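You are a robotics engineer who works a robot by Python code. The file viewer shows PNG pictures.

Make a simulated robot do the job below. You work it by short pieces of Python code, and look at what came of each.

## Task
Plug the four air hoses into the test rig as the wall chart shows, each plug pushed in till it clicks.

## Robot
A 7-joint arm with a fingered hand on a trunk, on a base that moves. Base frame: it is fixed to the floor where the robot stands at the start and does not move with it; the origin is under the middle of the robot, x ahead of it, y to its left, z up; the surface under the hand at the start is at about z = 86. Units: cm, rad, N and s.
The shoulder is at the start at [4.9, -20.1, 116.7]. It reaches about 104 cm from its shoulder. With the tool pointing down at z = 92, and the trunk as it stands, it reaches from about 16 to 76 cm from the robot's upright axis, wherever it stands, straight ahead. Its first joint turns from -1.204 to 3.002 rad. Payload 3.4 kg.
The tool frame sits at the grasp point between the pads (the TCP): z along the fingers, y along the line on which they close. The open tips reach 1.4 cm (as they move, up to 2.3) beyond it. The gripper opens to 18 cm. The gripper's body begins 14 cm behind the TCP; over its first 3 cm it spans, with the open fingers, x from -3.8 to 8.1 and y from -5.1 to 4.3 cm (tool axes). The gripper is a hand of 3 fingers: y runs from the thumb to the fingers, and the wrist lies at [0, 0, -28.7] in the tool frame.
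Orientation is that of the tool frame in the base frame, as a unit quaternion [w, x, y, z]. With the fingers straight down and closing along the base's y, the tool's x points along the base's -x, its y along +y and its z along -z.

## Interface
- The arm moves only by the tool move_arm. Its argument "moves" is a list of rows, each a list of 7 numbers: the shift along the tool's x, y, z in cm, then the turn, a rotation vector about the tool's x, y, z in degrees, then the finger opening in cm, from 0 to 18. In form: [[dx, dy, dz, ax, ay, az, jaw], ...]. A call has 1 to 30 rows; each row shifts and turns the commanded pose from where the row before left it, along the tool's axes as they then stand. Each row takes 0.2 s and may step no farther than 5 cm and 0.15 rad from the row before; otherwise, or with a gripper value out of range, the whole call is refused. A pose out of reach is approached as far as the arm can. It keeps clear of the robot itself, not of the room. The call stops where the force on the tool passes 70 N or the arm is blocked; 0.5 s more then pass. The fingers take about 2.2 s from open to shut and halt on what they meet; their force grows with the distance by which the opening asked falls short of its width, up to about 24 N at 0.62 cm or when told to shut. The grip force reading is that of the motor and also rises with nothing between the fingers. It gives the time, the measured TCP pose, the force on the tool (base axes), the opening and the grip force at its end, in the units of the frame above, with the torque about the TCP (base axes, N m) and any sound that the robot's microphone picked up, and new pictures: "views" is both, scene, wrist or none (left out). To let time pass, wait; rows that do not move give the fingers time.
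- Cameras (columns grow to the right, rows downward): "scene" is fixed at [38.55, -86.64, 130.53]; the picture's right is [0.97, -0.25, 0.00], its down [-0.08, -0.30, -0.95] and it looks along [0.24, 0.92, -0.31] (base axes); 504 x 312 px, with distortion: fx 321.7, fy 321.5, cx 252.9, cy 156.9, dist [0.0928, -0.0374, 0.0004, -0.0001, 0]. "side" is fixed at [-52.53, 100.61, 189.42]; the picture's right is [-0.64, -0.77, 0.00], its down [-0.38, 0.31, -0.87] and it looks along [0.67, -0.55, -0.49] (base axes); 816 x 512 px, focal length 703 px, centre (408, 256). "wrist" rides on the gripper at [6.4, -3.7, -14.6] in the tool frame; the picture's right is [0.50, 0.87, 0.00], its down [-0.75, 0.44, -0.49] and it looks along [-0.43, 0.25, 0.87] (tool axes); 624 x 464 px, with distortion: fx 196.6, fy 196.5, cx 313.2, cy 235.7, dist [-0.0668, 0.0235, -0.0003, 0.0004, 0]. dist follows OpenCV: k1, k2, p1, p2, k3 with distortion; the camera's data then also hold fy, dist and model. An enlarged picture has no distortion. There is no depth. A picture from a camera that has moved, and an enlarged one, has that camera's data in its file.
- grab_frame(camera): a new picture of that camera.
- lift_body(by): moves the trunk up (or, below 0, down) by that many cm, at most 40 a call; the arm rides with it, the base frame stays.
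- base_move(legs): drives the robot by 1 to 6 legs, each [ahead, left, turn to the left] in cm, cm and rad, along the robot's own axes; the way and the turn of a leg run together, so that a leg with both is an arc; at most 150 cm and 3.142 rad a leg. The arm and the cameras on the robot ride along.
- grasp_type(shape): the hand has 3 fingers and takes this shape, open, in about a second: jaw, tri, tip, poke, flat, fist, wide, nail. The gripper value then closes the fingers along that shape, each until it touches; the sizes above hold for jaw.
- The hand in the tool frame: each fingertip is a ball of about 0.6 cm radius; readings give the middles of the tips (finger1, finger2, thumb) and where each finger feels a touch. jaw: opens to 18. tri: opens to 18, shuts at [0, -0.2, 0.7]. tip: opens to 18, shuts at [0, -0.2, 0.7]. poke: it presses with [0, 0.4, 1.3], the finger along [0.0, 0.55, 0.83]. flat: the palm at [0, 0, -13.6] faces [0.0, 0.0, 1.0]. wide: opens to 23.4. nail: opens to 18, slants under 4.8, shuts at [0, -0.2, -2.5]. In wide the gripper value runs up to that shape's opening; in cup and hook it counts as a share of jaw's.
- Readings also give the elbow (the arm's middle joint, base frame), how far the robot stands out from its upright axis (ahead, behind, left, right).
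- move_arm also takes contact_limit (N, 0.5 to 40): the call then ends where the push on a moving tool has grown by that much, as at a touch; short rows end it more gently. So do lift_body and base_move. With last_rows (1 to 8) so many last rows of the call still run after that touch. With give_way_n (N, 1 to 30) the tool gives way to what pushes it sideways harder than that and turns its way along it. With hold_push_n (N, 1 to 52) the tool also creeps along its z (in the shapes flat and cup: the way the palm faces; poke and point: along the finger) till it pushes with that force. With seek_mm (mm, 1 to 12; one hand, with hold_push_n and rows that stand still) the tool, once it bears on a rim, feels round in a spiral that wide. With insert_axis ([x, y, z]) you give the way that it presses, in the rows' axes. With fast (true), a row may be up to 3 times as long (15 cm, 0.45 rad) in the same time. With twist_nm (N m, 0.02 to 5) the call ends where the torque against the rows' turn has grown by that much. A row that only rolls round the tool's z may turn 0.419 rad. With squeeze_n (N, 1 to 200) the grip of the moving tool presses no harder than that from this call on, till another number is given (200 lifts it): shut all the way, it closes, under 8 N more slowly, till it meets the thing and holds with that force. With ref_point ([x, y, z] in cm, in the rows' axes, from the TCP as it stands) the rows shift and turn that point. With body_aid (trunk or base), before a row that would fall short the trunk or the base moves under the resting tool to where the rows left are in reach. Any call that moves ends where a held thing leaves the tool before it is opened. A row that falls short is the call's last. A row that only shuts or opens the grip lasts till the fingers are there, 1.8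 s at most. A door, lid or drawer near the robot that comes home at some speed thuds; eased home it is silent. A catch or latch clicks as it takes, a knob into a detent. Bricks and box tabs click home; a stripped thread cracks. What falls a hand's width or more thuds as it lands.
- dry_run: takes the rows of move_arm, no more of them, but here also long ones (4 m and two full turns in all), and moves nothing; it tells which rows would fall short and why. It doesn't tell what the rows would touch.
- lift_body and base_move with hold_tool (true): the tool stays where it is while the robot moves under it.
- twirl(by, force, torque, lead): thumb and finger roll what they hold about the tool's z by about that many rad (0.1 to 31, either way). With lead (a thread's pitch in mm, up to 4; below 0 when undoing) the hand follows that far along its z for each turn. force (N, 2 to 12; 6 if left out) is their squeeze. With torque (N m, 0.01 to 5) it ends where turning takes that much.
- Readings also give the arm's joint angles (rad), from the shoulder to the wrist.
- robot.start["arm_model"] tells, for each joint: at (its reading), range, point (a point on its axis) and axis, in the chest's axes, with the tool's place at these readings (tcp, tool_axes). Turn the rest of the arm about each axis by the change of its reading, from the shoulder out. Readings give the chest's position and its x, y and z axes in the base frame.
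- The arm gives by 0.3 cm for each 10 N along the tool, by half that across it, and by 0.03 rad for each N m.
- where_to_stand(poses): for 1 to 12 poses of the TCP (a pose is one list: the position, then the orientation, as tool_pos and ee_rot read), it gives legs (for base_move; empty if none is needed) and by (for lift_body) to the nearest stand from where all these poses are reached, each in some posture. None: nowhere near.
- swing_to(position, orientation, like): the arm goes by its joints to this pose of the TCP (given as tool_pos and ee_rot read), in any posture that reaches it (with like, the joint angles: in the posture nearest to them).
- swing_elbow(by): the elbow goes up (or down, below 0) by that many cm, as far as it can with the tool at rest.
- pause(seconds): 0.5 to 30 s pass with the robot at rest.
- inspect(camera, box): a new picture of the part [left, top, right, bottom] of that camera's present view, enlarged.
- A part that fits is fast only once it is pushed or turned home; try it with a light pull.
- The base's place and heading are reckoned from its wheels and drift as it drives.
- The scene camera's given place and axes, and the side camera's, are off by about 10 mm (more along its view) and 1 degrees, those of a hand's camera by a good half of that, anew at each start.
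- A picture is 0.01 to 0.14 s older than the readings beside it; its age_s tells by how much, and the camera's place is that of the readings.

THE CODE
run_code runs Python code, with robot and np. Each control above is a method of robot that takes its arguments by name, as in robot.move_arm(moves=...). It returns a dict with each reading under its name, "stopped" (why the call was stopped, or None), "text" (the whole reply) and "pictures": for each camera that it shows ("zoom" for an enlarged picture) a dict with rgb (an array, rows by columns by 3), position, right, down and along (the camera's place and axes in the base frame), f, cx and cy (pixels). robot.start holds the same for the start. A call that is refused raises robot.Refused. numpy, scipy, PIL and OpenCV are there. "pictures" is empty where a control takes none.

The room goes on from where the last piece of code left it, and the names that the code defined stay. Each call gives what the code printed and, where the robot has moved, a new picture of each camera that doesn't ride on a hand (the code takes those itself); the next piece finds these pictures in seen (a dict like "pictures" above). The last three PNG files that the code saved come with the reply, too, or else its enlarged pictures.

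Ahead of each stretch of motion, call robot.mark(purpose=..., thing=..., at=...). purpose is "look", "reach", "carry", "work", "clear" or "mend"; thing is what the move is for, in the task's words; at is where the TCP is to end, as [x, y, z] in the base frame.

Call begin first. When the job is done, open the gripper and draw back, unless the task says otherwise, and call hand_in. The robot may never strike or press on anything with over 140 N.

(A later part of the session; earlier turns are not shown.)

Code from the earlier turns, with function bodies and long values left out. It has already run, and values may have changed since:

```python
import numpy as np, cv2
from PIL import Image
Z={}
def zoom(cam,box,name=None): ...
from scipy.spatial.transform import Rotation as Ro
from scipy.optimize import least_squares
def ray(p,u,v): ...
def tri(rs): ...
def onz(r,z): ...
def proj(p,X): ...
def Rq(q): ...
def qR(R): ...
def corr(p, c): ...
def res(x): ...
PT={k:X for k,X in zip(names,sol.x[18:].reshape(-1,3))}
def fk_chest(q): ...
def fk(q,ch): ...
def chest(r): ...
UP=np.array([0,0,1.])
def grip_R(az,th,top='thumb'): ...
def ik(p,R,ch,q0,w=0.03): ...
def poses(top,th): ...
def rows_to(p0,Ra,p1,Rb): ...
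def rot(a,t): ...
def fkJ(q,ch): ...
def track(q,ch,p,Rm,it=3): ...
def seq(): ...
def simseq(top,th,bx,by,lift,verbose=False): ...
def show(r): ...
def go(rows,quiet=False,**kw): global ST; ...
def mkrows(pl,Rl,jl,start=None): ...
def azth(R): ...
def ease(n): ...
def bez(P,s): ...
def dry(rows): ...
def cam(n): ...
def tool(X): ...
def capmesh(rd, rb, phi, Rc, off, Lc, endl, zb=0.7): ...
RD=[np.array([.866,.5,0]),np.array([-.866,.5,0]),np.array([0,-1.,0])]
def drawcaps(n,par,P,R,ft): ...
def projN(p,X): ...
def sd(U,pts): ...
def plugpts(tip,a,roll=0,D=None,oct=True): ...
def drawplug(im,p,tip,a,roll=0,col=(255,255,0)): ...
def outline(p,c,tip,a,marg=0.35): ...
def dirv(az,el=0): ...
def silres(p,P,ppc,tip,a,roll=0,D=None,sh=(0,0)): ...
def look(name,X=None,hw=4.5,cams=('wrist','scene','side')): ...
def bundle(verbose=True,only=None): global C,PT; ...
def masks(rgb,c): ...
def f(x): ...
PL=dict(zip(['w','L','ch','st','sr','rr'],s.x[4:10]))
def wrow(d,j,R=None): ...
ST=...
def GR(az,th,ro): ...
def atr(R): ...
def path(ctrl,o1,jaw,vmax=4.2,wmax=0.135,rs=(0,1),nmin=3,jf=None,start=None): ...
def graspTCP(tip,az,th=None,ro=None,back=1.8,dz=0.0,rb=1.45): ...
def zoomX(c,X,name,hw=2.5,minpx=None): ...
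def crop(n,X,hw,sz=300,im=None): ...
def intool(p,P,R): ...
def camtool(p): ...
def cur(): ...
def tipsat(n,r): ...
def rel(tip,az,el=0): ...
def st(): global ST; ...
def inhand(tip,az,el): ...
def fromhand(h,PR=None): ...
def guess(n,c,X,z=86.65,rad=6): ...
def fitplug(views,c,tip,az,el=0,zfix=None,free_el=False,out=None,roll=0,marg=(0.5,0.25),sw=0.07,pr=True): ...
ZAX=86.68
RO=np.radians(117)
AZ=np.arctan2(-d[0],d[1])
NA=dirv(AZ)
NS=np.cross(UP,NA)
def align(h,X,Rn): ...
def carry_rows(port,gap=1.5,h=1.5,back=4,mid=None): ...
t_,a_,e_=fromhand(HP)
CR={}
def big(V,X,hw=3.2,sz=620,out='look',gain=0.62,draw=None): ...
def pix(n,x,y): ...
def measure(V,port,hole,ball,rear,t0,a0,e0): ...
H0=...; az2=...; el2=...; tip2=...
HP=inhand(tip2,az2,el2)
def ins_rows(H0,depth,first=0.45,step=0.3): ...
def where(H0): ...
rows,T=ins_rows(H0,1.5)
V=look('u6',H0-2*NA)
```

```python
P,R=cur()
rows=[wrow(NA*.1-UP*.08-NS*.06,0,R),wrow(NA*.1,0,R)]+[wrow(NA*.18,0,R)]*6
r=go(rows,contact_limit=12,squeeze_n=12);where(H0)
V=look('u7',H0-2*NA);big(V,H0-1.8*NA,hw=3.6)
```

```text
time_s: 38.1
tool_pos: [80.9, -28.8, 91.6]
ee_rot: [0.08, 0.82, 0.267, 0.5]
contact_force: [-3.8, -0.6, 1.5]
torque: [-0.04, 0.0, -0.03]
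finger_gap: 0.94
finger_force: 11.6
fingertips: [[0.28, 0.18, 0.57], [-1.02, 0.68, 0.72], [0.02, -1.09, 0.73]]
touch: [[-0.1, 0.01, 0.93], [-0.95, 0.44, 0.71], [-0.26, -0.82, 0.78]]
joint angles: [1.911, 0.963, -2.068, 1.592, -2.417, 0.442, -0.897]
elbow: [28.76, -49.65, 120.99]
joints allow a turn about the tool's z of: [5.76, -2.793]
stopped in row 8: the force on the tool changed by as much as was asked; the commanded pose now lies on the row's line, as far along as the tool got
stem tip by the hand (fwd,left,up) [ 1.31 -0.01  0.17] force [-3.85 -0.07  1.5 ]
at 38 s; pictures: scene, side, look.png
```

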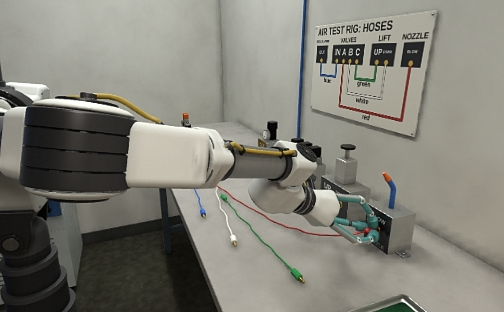

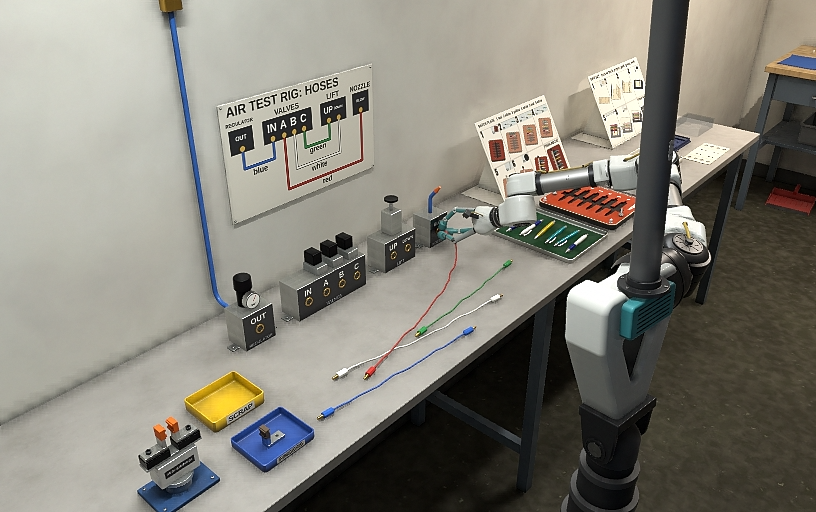

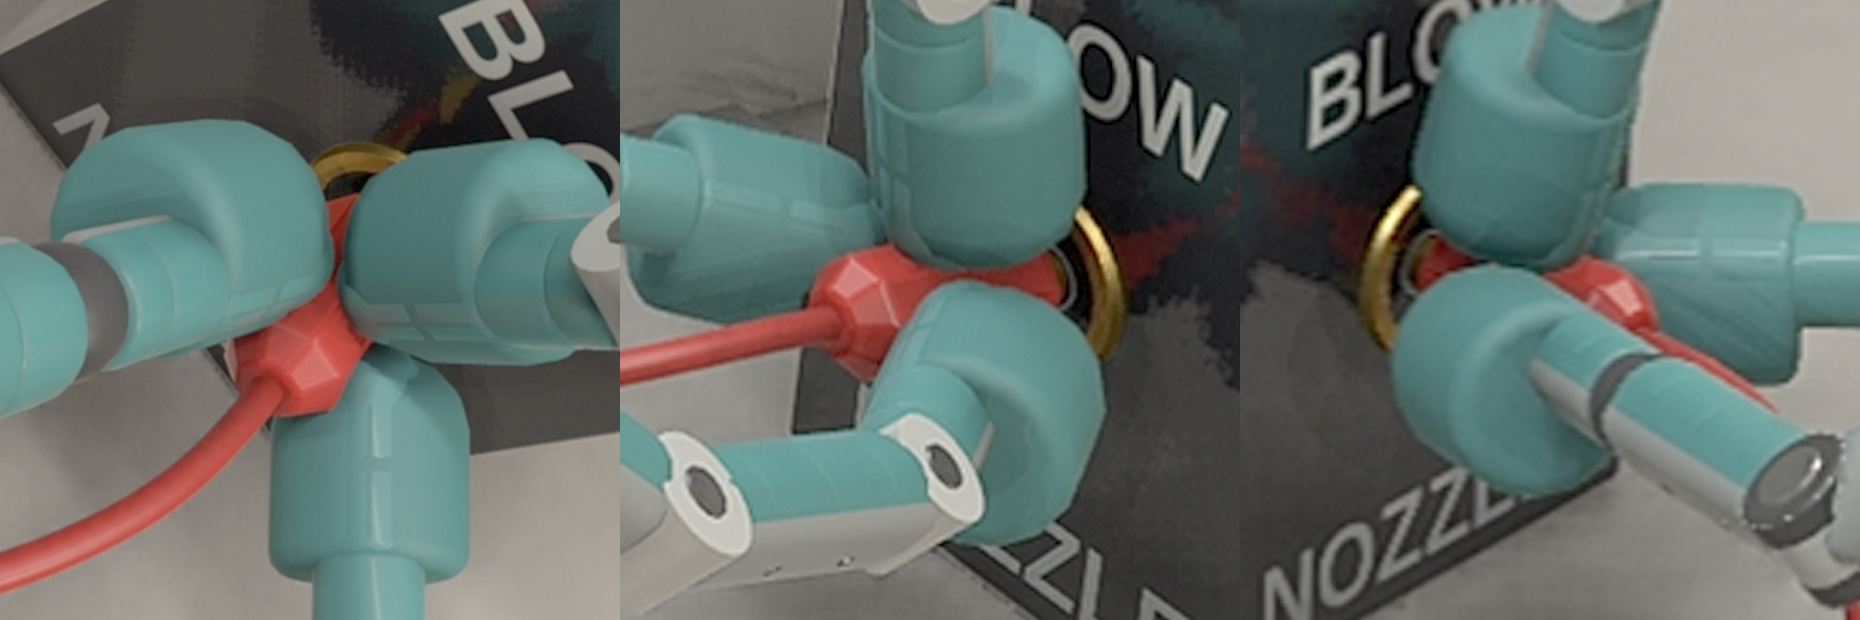

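```python
P,R=cur()
r=go([wrow(NA*.16,0,R)]*8,contact_limit=17);where(H0)
V=look('u8',H0-2*NA);big(V,H0-1.8*NA,hw=3.6)
```

```text
time_s: 40.1
tool_pos: [81.94, -28.78, 91.91]
ee_rot: [0.08, 0.82, 0.267, 0.5]
contact_force: [-7.9, -1.2, 6.2]
torque: [0.01, 0.08, -0.01]
finger_gap: 0.86
finger_force: 11.5
fingertips: [[-0.03, 0.12, 0.5], [-0.66, 0.81, 0.64], [0.0, -0.79, 0.62]]
touch: [-, [-0.85, 0.47, 1.1], [-0.27, -0.8, 0.79]]
joint angles: [1.909, 0.932, -2.077, 1.541, -2.386, 0.419, -0.916]
elbow: [29.68, -49.18, 121.41]
joints allow a turn about the tool's z of: [5.76, -2.793]
heard: snap
stem tip by the hand (fwd,left,up) [2.45 0.07 0.33] force [-7.99 -0.11  6.2 ]
at 40 s; pictures: scene, side, look.png
```

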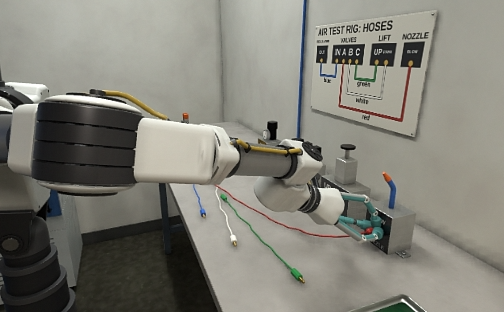

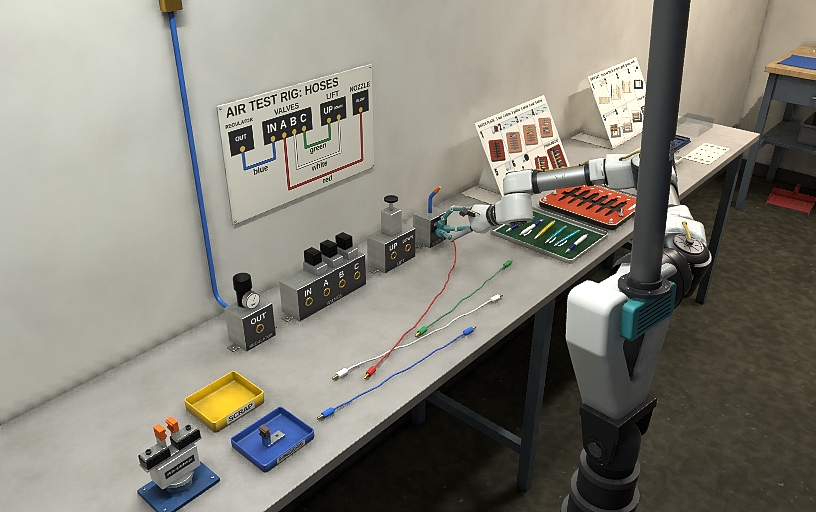

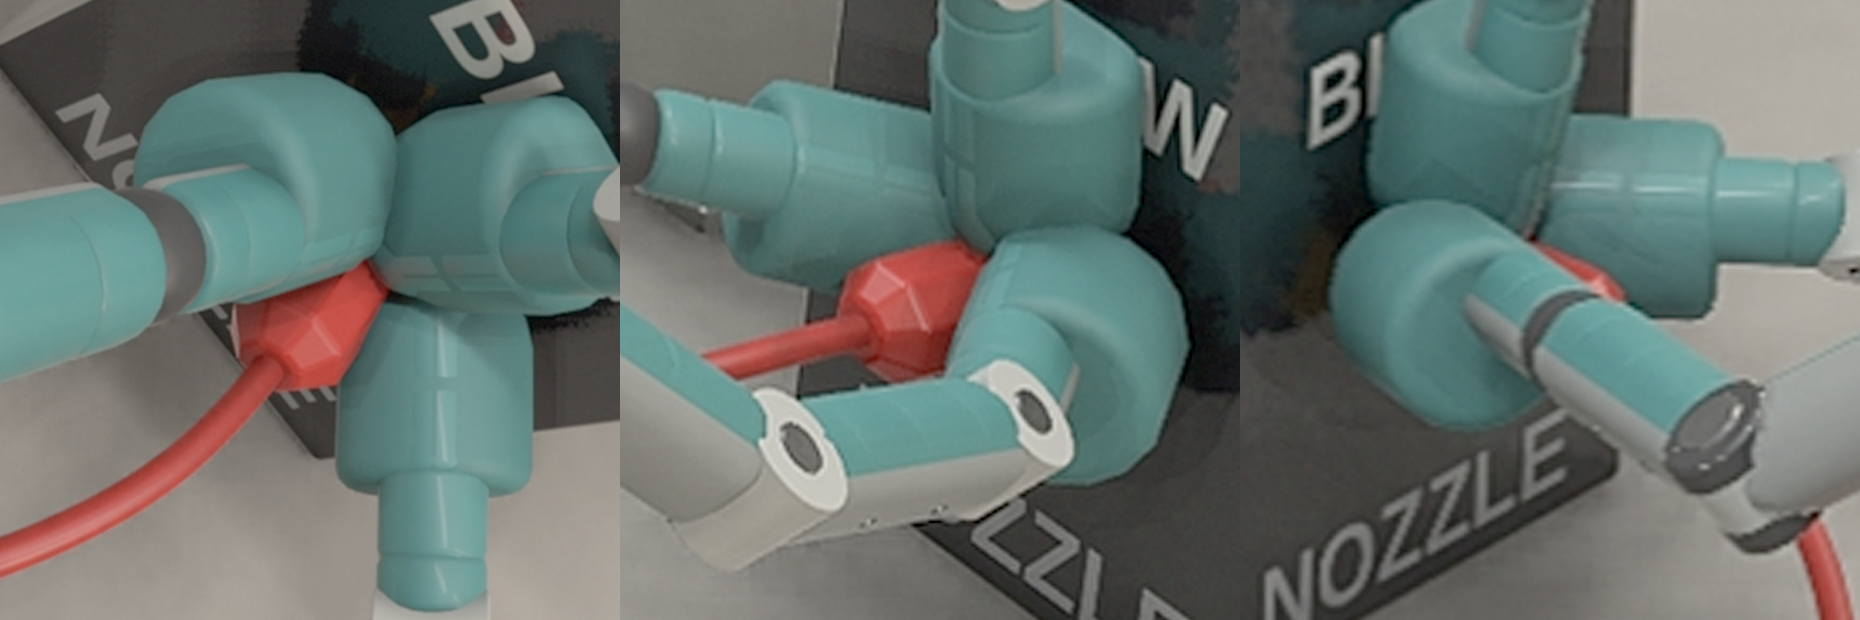

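```python
P,R=cur()
robot.mark(purpose='work',thing='light pull on red plug in BLOW',at=[float(x) for x in P-NA*.6])
r=go([wrow(-NA*.25,0,R)],squeeze_n=8,quiet=True);where(H0)
r=go([wrow(-NA*.12,0,R)]*4,contact_limit=4);where(H0)
V=look('u9',H0-2*NA);big(V,H0-1.8*NA,hw=3.6)
```

```text
stem tip by the hand (fwd,left,up) [2.38 0.08 0.41] force [-3.59 -0.41  5.  ]
time_s: 42.2
tool_pos: [81.89, -28.6, 91.74]
ee_rot: [0.08, 0.819, 0.265, 0.502]
contact_force: [-1.0, 0.2, 2.9]
torque: [0.06, 0.0, -0.03]
finger_gap: 0.51
finger_force: 4.7
fingertips: [[0.28, 0.0, 0.62], [-0.21, 0.7, 0.55], [0.0, -0.88, 0.55]]
joint angles: [1.899, 0.944, -2.058, 1.559, -2.409, 0.429, -0.902]
elbow: [29.69, -49.49, 120.96]
joints allow a turn about the tool's z of: [5.76, -2.793]
stopped in row 4: the force on the tool changed by as much as was asked; the commanded pose now lies on the row's line, as far along as the tool got
stem tip by the hand (fwd,left,up) [2.39 0.23 0.43] force [-0.96  0.34  2.9 ]
at 42 s; pictures: scene, side, look.png
```

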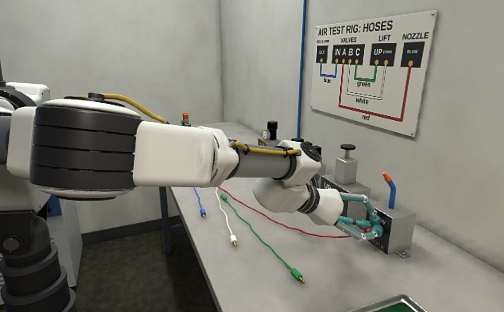

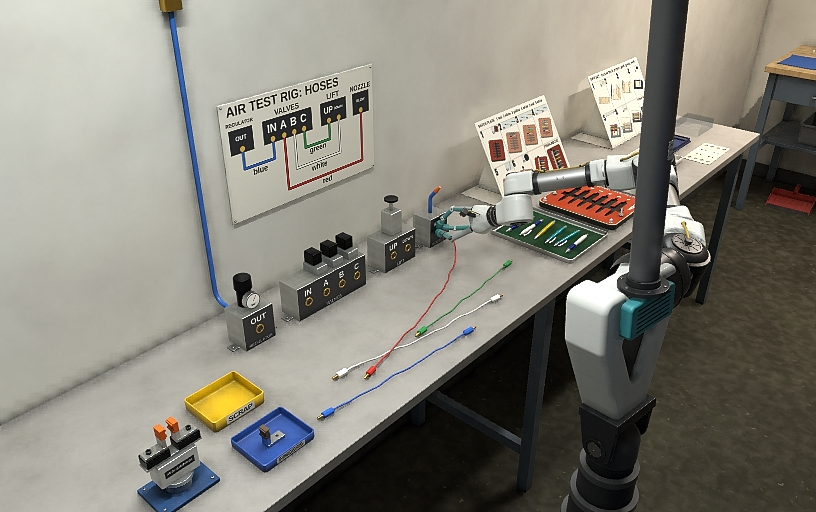

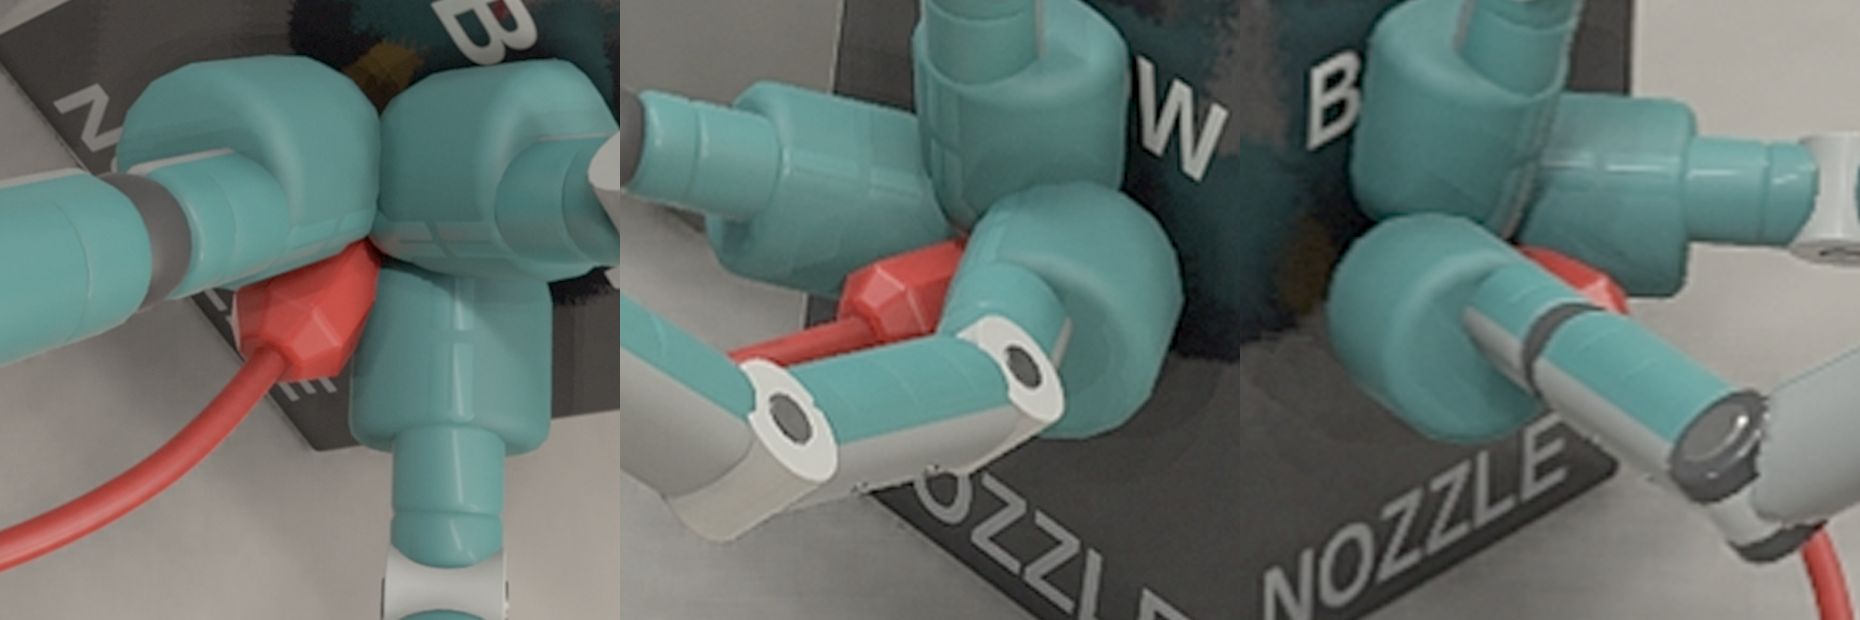

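```python
P,R=cur();o=atr(R)
G,RG=graspTCP(H0+NA*1.5,AZ,th=o[1],ro=o[2],back=1.8,dz=-0.2,rb=1.25)
rows=[wrow([0,0,0],2.6,R)]+list(path([G],[AZ,o[1],o[2]],2.6,vmax=.6))
robot.mark(purpose='work',thing='light pull on red plug in BLOW',at=[float(x) for x in G])
r=go(rows,quiet=True);print(cur()[0],G,r['contact_force'],r.get('touch'))
V=look('v1',H0-2*NA)
def seat(V,H0,out='look',depth=1.51):
    big(V,H0-1.5*NA,hw=3.2,out=out,draw=lambda im,p,n:drawplug(im,p,H0+NA*depth,NA))
seat(V,H0)
```

```text
[ 80.83 -29.03  90.66] [ 81.1  -28.85  91.17] [-3.9, 0.9, 0.4] [[2.34, 0.92, 1.56], None, None]
at 44 s; pictures: scene, side, look.png
```

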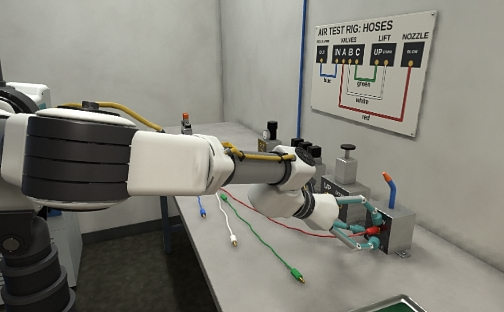

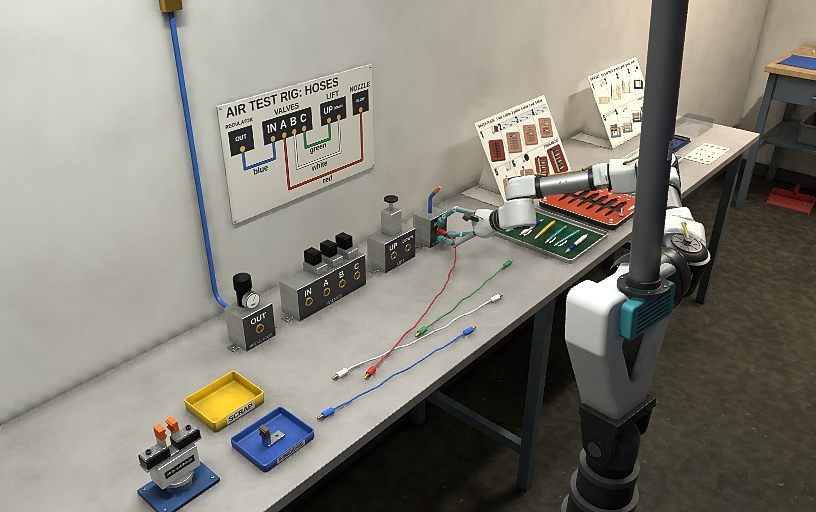

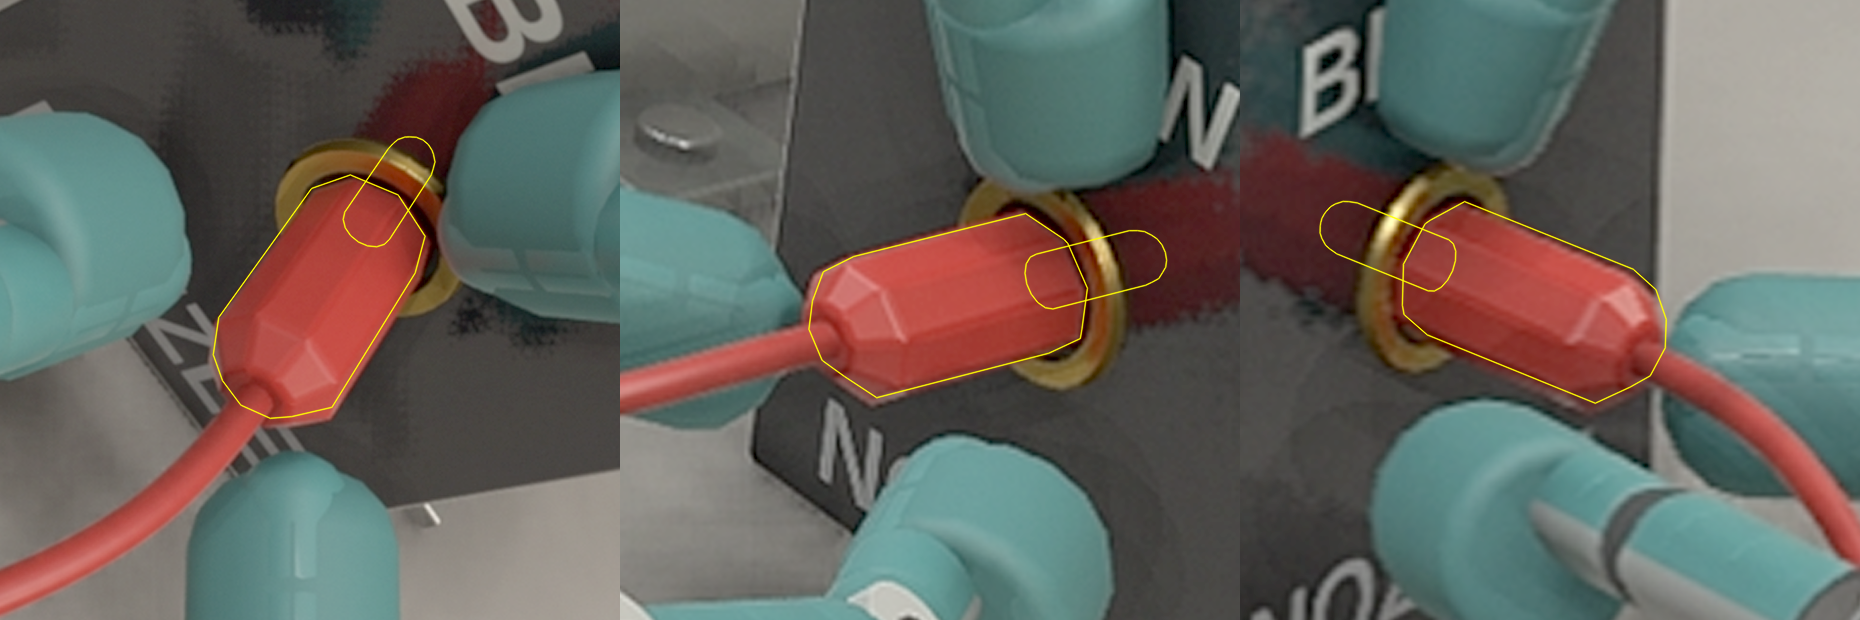

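```python
P,R=cur()
r=go([wrow(UP*.45-NA*.1+NS*.1,2.6,R),wrow([0,0,0],0,R),wrow([0,0,0],0,R)],squeeze_n=8,quiet=True);rel(H0+NA*1.51,AZ);print(r['finger_force'],r['contact_force'])
Pa=cur()[0]
r=go([wrow(-NA*.15,0,R)]*6,contact_limit=5);print('moved',(cur()[0]-Pa)@NA);rel(H0+NA*1.51,AZ)
V=look('v2',H0-2*NA);seat(V,H0)
```

```text
tips vs plug face (fwd,left,up): [array([-1.37, -0.2 ,  1.18]), array([-2.09, -1.15, -0.06]), array([-2.01,  1.13, -0.07])]
touch: [array([-1.4 , -0.21,  0.75]), array([-1.99, -0.8 ,  0.05]), array([-2.05,  0.64, -0.1 ])]
5.9 [0.6, -0.9, 1.1]
time_s: 47.3
tool_pos: [80.88, -28.94, 91.27]
ee_rot: [0.082, 0.822, 0.259, 0.5]
contact_force: [1.8, 1.0, 1.1]
torque: [-0.02, -0.08, -0.01]
finger_gap: 1.15
finger_force: 7.8
fingertips: [[0.5, 0.37, 0.62], [-1.03, 0.6, 0.68], [-0.06, -1.24, 0.66]]
touch: [[0.18, 0.22, 0.92], [-0.86, 0.28, 0.74], [-0.27, -1.0, 0.72]]
joint angles: [1.881, 0.976, -2.028, 1.604, -2.447, 0.466, -0.881]
elbow: [28.41, -50.48, 120.36]
joints allow a turn about the tool's z of: [5.76, -2.793]
stopped in row 5: the force on the tool changed by as much as was asked; the commanded pose now lies on the row's line, as far along as the tool got
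moved 0.021466769391911604
tips vs plug face (fwd,left,up): [array([-1.51, -0.24,  1.05]), array([-2.07, -1.14, -0.08]), array([-2.08,  0.94, -0.04])]
touch: [array([-1.42, -0.25,  0.59]), array([-2.01, -0.78, -0.11]), array([-2.06,  0.63, -0.14])]
at 47 s; pictures: scene, side, look.png
```

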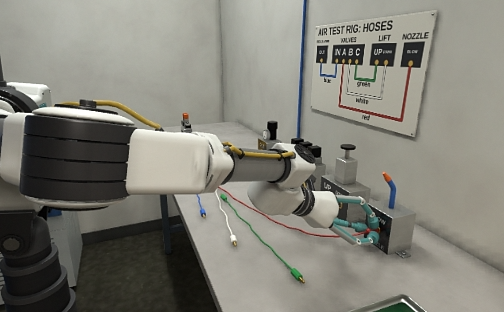

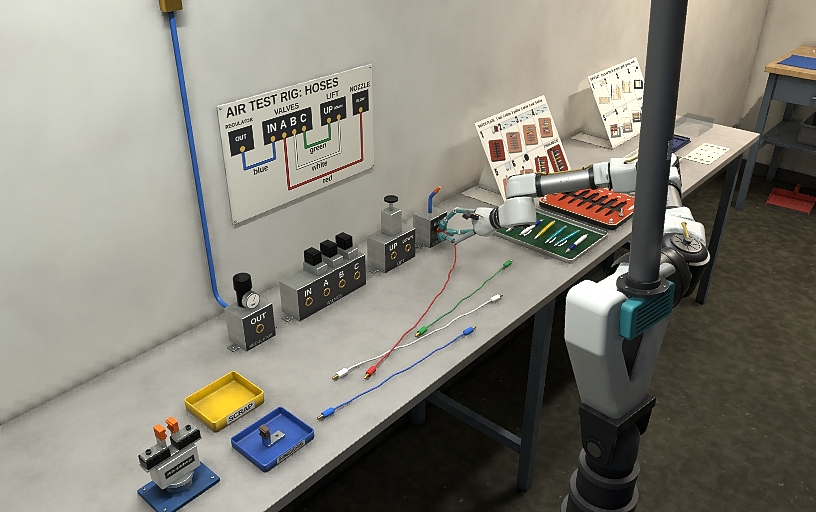

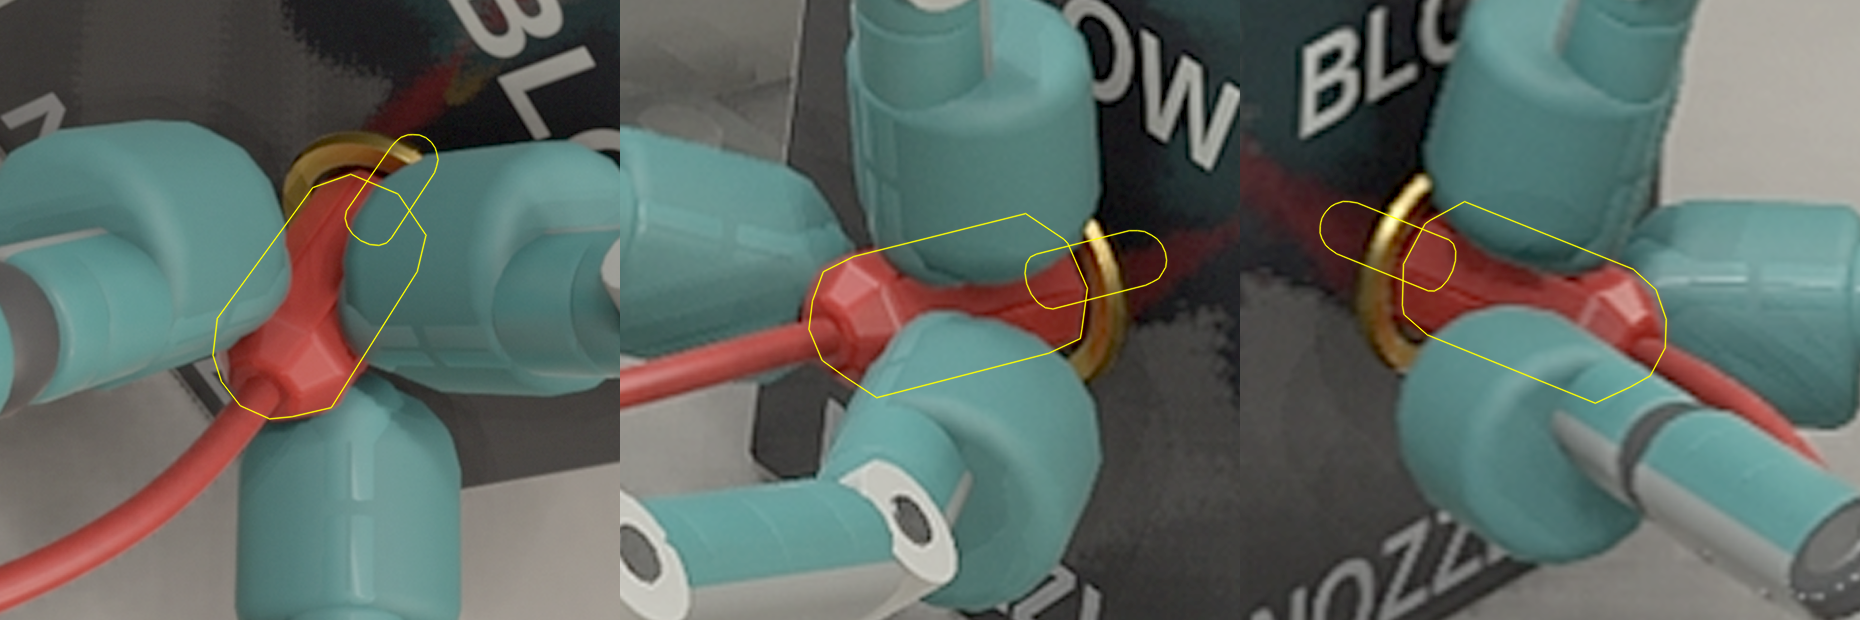

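```python
HOLE={'BLOW':H0}
def find(c,X,name,hw=9,cam_='side'):
    zoomX(cam_,np.array(X,float),name+'0',hw);t_,a_=guess(name+'0',c,np.array(X,float),ZAX)
    V=[n for n in [zoomX(k,t_-2*dirv(a_),name+k,4) for k in ('side','scene')] if n]
    return t_,a_,V
t_,a_,V=find('r',PT['r1b'],'r1');print(t_,np.degrees(a_))
tip,az,_=fitplug(V,'r',t_,a_,zfix=ZAX,out='a')
TH=np.radians(57)
def hover(tip,az,up=2.3,back=1.0):
    G,RG=graspTCP(tip,az,dz=0.08,rb=1.3,back=1.95);return G+UP*up-dirv(az)*back,G,RG
def leave_rows(Hh,o1,mid=None,h=7,jaw=2.7):
    P,R=cur()
    pre=[wrow(-NA*.15,jaw,R),wrow(-NA*.6+UP*.2,jaw,R)]
    P2=P-NA*.75+UP*.2
    return pre+list(path([P2-NA*7+UP*h]+(mid or [])+[Hh+UP*h-dirv(o1[0])*3,Hh],o1,jaw,start=(P2,R),rs=(0.08,.95)))
def dry(rows):
    rows=[list(map(float,w)) for w in rows]
    if len(rows)>30:
        # merge pairs for the test
        out=[]
        for i in range(0,len(rows),2):
            p=np.zeros(3);R=Ro.identity()
            for w in rows[i:i+2]: p=p+R.apply(w[:3]);R=R*Ro.from_rotvec(np.radians(w[3:6]))
            out.append(list(map(float,np.r_[p,np.degrees(R.as_rotvec()),w[6]])))
        rows=out
    print(robot.dry_run(moves=rows)['text'])
Hh,G,RG=hover(tip,az);rows=leave_rows(Hh,[az,TH,RO]);print(len(rows),Hh);dry(rows)
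for q0 in ([1.33,.26,-1.49,1.39,-1.12,.92,-2.9],[1.1,.26,-1.1,1.39,-1.5,.92,-2.7]):
    print(ik(G,RG,chest(ST),np.array(q0)))
```

```text
[47.14 27.16 86.68] 112.34710184248311
tip [47.13 27.24 86.68] az,el,roll [111.71  -0.07   9.07] shifts [ 0. -0.  0.  0.  1.] n [183, 0] cost 7.9
30 [48.9  22.89 89.99]
would fall short: row 26, 27, 28 (row 26: joint 7 at its end (1 is at the shoulder); short by 1.0 cm and 0.052 rad; another posture of the arm reaches the last pose; with body_aid the robot looks for a place from which the rows are in reach)
fingertips at the last pose, as now bent (base frame): [[48.7, 23.9, 89.9], [49.8, 23.7, 88.9], [47.7, 22.9, 88.8]]
(array([ 0.97,  0.21, -0.93,  1.43, -1.57,  1.3 , -3.  ]), np.float64(2.512359691621956), array([ 35.23, -25.55,  93.73]))
(array([ 0.97,  0.21, -0.93,  1.43, -1.57,  1.3 , -3.  ]), np.float64(2.5123596651976747), array([ 35.23, -25.55,  93.73]))
at 47 s; pictures: scene, side, a.png
```

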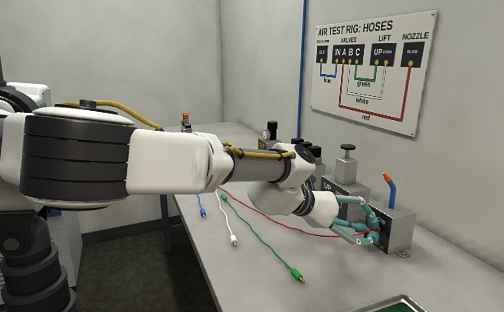

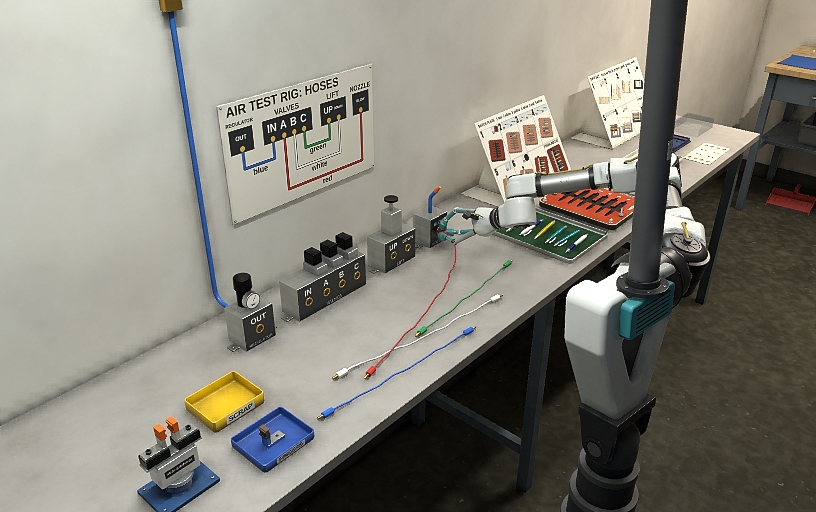

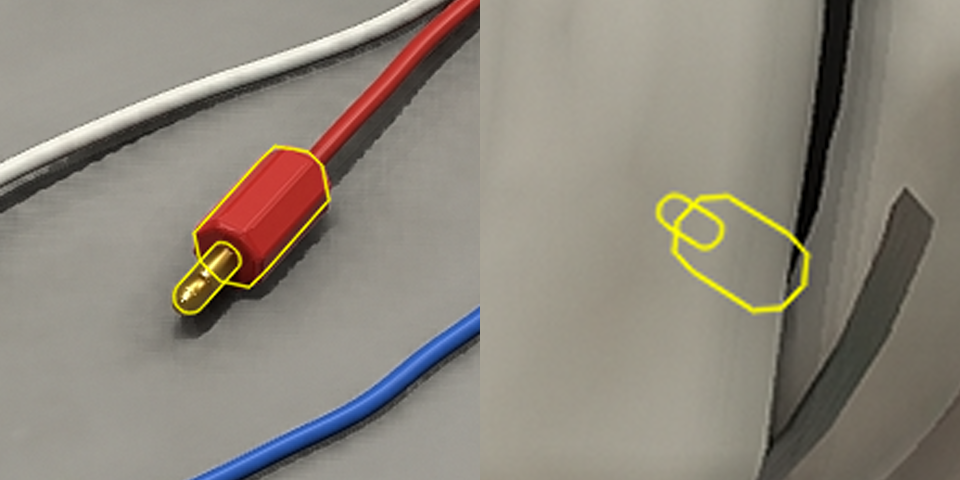

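```python
P,R=cur();ch=chest(ST);q=np.array(ST['joint angles'])
L1=P-NA*9+UP*7.5
qa,e,el=ik(L1,R,ch,q);print(qa,e,el)
A1=Hh+UP*6-dirv(az)*2
qb,e,el=ik(A1,RG,ch,np.array([1.55,.25,-1.8,1.45,2.2,-.8,-.1]));print(qb,e,el)
HANDP=np.array([[0,0,1.5]]+[rd*r_+[0,0,z_] for rd in RD for r_,z_ in((5.6,-2.3),(7.1,-7.3))]+[[8,-4.6,-14.6]])
for s in np.linspace(0,1,9):
    p,Rm,pts=fk(qa+(qb-qa)*s,ch);print(round(s,2),p,'lowest',round((p+HANDP@Rm.T)[:,2].min(),1),'wrist',pts[5],'elbow',pts[3])
qq=qb.copy()
for k,X,a in [('r1',G,az),('A',PT['A']-NA*2+UP,AZ),('g1',PT['g1b']+UP,np.radians(101)),('C',PT['C']-NA*2+UP,AZ),('w1',PT['w1b']+UP,np.radians(93)),('B',PT['B']-NA*2+UP,AZ)]:
    qq,e,el=ik(X,GR(a,TH,RO),ch,qq,w=0.1);print(k,qq,round(e,2),el)
```

```text
[ 2.07  1.22 -2.04  1.89 -2.29  0.6  -1.07] 3.958874794273615e-05 [ 19.94 -55.35 121.67]
[ 1.71  0.42 -1.64  1.71  2.4  -0.81  0.08] 2.531230929652797e-05 [ 41.16 -32.95 118.3 ]
0.0 [ 71.97 -30.23  98.8 ] lowest 97.2 wrist [ 47.13 -33.78 112.76] elbow [ 19.94 -55.35 121.67]
0.12 [ 68.36 -14.68 101.57] lowest 98.0 wrist [ 47.9  -28.33 116.39] elbow [ 23.37 -53.55 122.36]
0.25 [ 66.85  -3.65 109.85] lowest 106.4 wrist [ 49.6 -24.1 120.3] elbow [ 26.68 -51.42 122.68]
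0.38 [ 69.41   1.57 118.1 ] lowest 114.4 wrist [ 52.41 -20.97 123.35] elbow [ 29.82 -48.96 122.66]
0.5 [ 74.83   2.93 120.83] lowest 114.7 wrist [ 55.96 -18.4  124.49] elbow [ 32.73 -46.22 122.32]
0.62 [ 78.95   4.05 115.81] lowest 111.3 wrist [ 59.37 -15.59 123.26] elbow [ 35.36 -43.21 121.67]
0.75 [ 76.87   7.75 105.72] lowest 103.1 wrist [ 61.49 -11.9  119.93] elbow [ 37.67 -39.97 120.76]
0.88 [66.27 14.23 96.93] lowest 94.2 wrist [ 61.34  -7.07 115.55] elbow [ 39.61 -36.54 119.62]
1.0 [49.63 21.03 95.99] lowest 94.7 wrist [ 58.54  -1.36 111.61] elbow [ 41.16 -32.95 118.3 ]
r1 [ 1.6   0.34 -1.71  1.67  2.33 -0.71  0.03] 0.0 [ 41.95 -30.12 113.89]
A [ 2.17 -0.04 -2.57  1.6   2.86  0.38  1.07] 11.16 [ 39.6  -16.74 133.08]
g1 [ 1.99  0.58 -2.57  1.77  0.29  0.65  2.03] 0.0 [ 36.95 -39.98 124.72]
C [ 1.62  0.39 -1.92  1.79  0.37 -1.16  2.83] 0.0 [ 41.4  -31.99 113.95]
w1 [ 1.33  0.3  -1.51  1.8   1.45 -0.62  0.86] 0.0 [ 40.4  -28.5  104.54]
B [ 1.1   0.19 -1.29  1.67  0.1  -1.38  2.31] 0.0 [ 37.61 -24.34  96.97]
at 47 s; pictures: none, as the robot has not moved
```

```python
def dryseq(W,n=2,start=None):
    """W: list of (pos,(az,th,ro)); straight legs cut into n rows each"""
    P,R=start or cur();o=atr(R);pl=[];Rl=[];p=P
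    for w in W:
        p1,o1=w[0],np.array(w[1]);m=w[2] if len(w)>2 else n
        for i in range(1,m+1): pl.append(p+(p1-p)*i/m);Rl.append(GR(*(o+(o1-o)*i/m)))
        p,o=p1,o1
    print(robot.dry_run(moves=[list(map(float,w)) for w in mkrows(pl,Rl,[2.7]*len(pl),start=(P,R))])['text'])
o0=atr(R);RO2=RO-2*np.pi
TA=PT['A']-NA*2.3+UP*.8
dryseq([(L1,o0,1),(A1,(az,TH,RO2),10),(G,(az,TH,RO2),1),(G+UP*5,(az,TH,RO2),1),(TA-NA*5,(AZ,TH,RO2),10),(TA,(AZ,TH,RO2),1)])
for e0 in ([1.62,.27,-1.99,1.47,-.47,.62,2.72],):
    print(ik(G,RG,ch,np.array(e0),w=.3))
```

```text
every row is in reach
fingertips at the last pose, as now bent (base frame): [[75.5, 16.3, 91.2], [75.1, 15.3, 90.2], [74.7, 17.5, 90.2]]
(array([ 1.58,  0.33, -1.96,  1.43, -0.43,  0.73,  2.66]), np.float64(0.0013950621640295416), array([ 41.9 , -29.76, 112.47]))
at 47 s; pictures: scene, side
```

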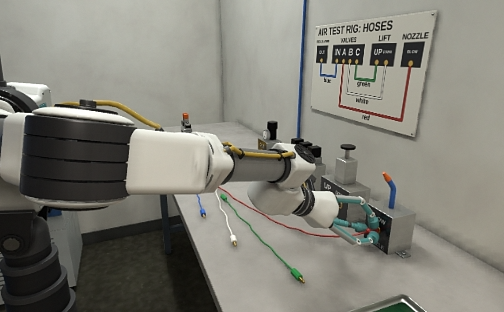

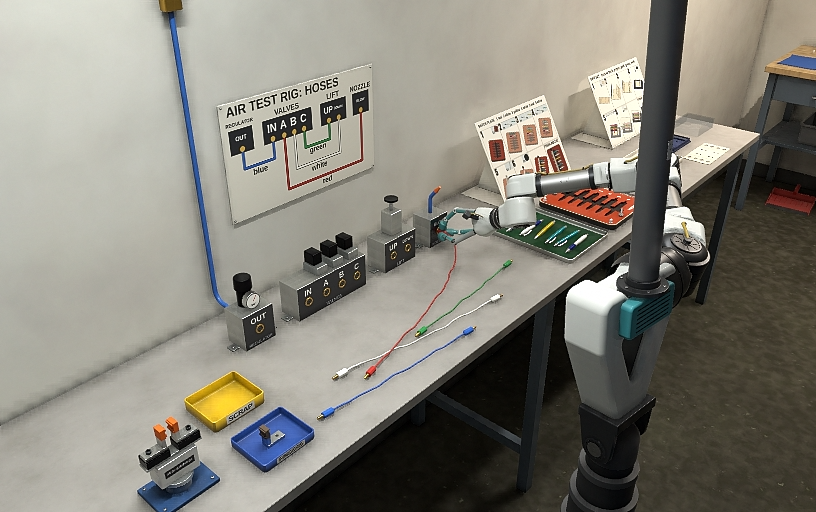

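```python
qb,e,el=ik(A1,RG,ch,np.array([1.62,.33,-1.96,1.43,-.43,.73,2.66]),w=.3);print(qb,e,el)
lo=[]
for s in np.linspace(0,1,9):
    p,Rm,pts=fk(qa+(qb-qa)*s,ch);lo.append((p+HANDP@Rm.T)[:,2].min());print(round(s,2),p,'lowest',round(lo[-1],1),'wrist',pts[5])
assert min(lo)>91
def release(L,jaw=2.7):
    P,R=cur();P2=P-NA*.9+UP*.15
    rows=[wrow(-NA*.2,jaw,R),wrow(-NA*.7+UP*.15,jaw,R)]
    return rows,(P2,R)
rows,s0=release(L1);rows+=list(path([s0[0]-NA*4+UP*2.5,L1],atr(R),2.7,start=s0,vmax=3.5))
robot.mark(purpose='clear',thing='red plug in BLOW',at=[float(x) for x in L1])
r=go(rows,quiet=True);print(r['stopped'],r['tool_pos'],r['contact_force'],r.get('heard'))
V=look('v3',H0-2*NA,cams=('scene','side'));seat(V,H0)
```

```text
[ 1.73  0.4  -1.95  1.5  -0.39  0.81  2.73] 0.0008668847192851169 [ 41.36 -32.43 117.8 ]
0.0 [ 71.97 -30.23  98.8 ] lowest 97.2 wrist [ 47.13 -33.78 112.76]
0.12 [ 70.83 -24.49  95.55] lowest 92.7 wrist [ 48.83 -30.1  113.14]
0.25 [ 68.91 -18.28  92.91] lowest 91.0 wrist [ 50.5  -26.26 113.46]
0.38 [ 66.31 -11.74  91.05] lowest 89.9 wrist [ 52.12 -22.29 113.68]
0.5 [63.18 -4.99 90.1 ] lowest 88.8 wrist [ 53.68 -18.22 113.76]
0.62 [59.73  1.8  90.14] lowest 88.9 wrist [ 55.15 -14.07 113.63]
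0.75 [56.16  8.5  91.18] lowest 89.6 wrist [ 56.49  -9.87 113.26]
0.88 [52.72 14.94 93.17] lowest 90.9 wrist [ 57.65  -5.62 112.6 ]
1.0 [49.63 21.03 95.99] lowest 94.7 wrist [ 58.54  -1.35 111.62]
Traceback (most recent call last):
  File "code56", line 6, in <module>
    assert min(lo)>91
           ^^^^^^^^^^
AssertionError
at 47 s; pictures: none, as the robot has not moved
```

```python
L1=P-NA*9+UP*11;A1=Hh+UP*9-dirv(az)*2
qa,_,_=ik(L1,R,ch,q);qb,e,el=ik(A1,RG,ch,np.array([1.7,.38,-1.96,1.45,-.4,.8,2.7]),w=.3);print(qb,e,el)
lo=[(p+HANDP@Rm.T)[:,2].min() for p,Rm,_ in [fk(qa+(qb-qa)*s,ch) for s in np.linspace(0,1,9)]];print(np.array(lo));assert min(lo)>91
def release(jaw=2.7):
    P,R=cur();P2=P-NA*1.1+UP*.15
    return [wrow(-NA*.3,jaw,R),wrow(-NA*.8+UP*.15,jaw,R)],(P2,R)
rows,s0=release();rows+=list(path([s0[0]-NA*4+UP*3,L1],atr(R),2.7,start=s0,vmax=3.8))
robot.mark(purpose='clear',thing='red plug in BLOW',at=[float(x) for x in L1])
r=go(rows,quiet=True);print(r['stopped'],r['tool_pos'],r['contact_force'],r.get('heard'))
V=look('v3',H0-2*NA,cams=('scene','side'));seat(V,H0)
robot.mark(purpose='reach',thing='red hose plug (left end)',at=[float(x) for x in A1])
ST=robot.swing_to(position=[float(x) for x in A1],orientation=qR(RG),like=[float(x) for x in qb]);show(ST)
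```

```text
[ 1.78  0.4  -1.95  1.51 -0.36  0.83  2.76] 0.0009112350659752479 [ 41.21 -32.54 119.86]
[100.74  96.39  94.73  93.79  92.57  92.76  93.18  94.2   97.68]
None [71.49, -30.28, 102.32] [-0.4, 0.9, 0.7] None
time_s: 54.4
tool_pos: [49.58, 21.05, 99.0]
ee_rot: [-0.322, 0.311, 0.821, 0.353]
contact_force: [0.8, -0.2, 0.4]
torque: [0.0, 0.0, -0.02]
finger_gap: 2.69
finger_force: 0.0
fingertips: [[1.75, 1.01, 0.69], [-1.68, 0.98, 0.85], [0.08, -2.04, 0.68]]
joint angles: [1.785, 0.405, -1.951, 1.527, -0.363, 0.812, 2.765]
elbow: [41.52, -32.6, 120.08]
at 54 s; pictures: scene, side, look.png
```

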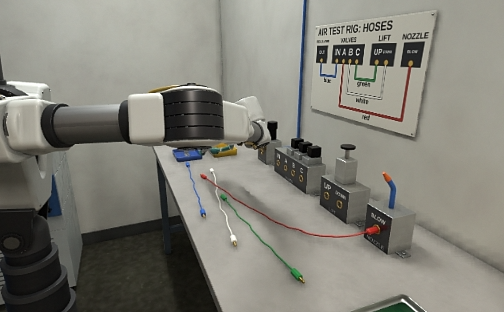

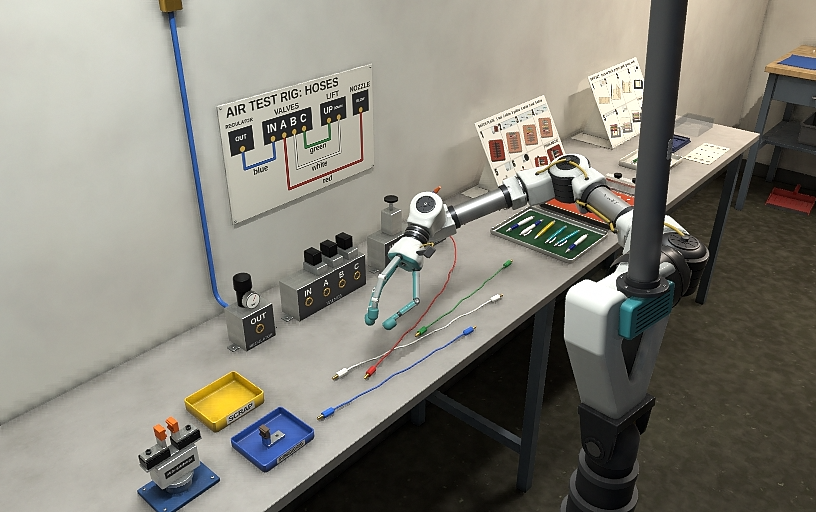

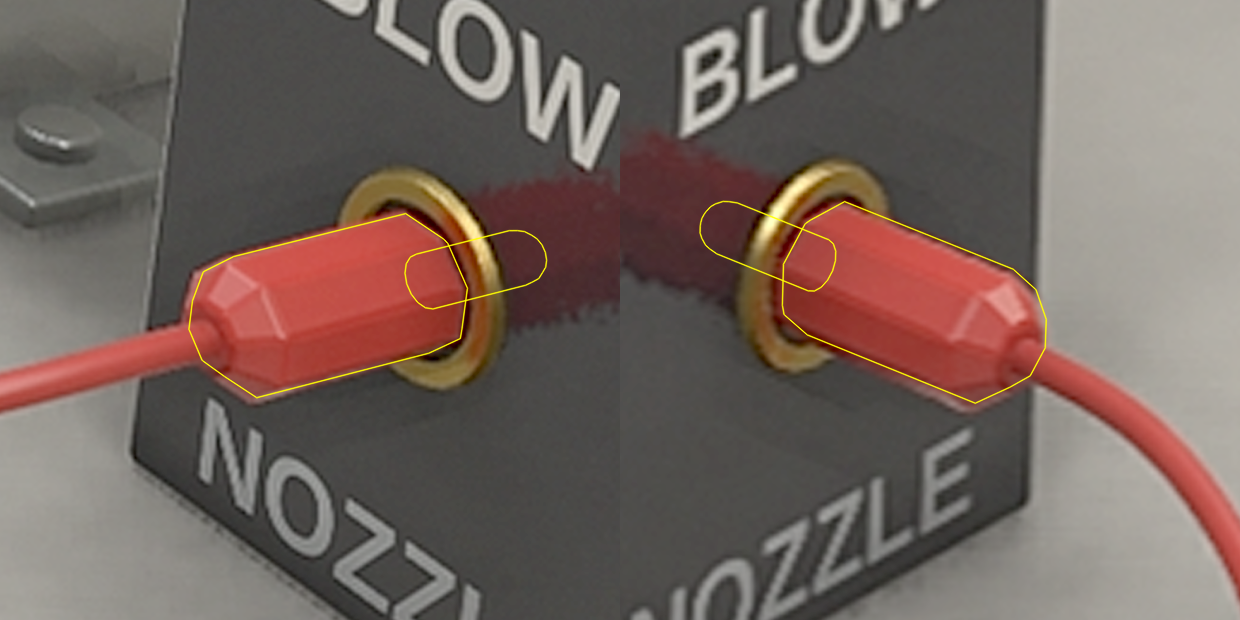

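```python
V=look('r1a',tip-3*dirv(az),hw=6)
tip,az,_=fitplug(V,'r',tip,az,zfix=ZAX,out='a')
def foot(n,G,RG,r=1.95,out='b'):
    im=Z[n]['rgb'].copy();p=cam(n)
    for rd in RD[1:]:
        pts=[G+RG.apply(rd*rr+[0,0,zz]) for rr,zz in((r,.7),(r+2.65,-2.3),(r+4.1,-7.2))]
        U=[proj(p,np.r_[x[:2],ZAX-.6]) for x in pts]
        cv2.polylines(im,[np.round(U).astype(np.int32)],False,(255,0,255),2)
        for u,x in zip(U[:2],pts): cv2.circle(im,(int(u[0]),int(u[1])),int(.6*p['f']/((x-p['position'])@p['along'])),(255,0,255),1)
    Image.fromarray(im).save(out+'.png')
Hh,G,RG=hover(tip,az);foot(V[0],G,RG)
```

```text
tip [47.07 27.34 86.69] az,el,roll [110.74  -0.24  -2.61] shifts [-0.   -0.   -0.03 -0.05  0.01 -0.05  1.  ] n [0, 91, 184] cost 38.9
at 54 s; pictures: look.png, a.png, b.png
```

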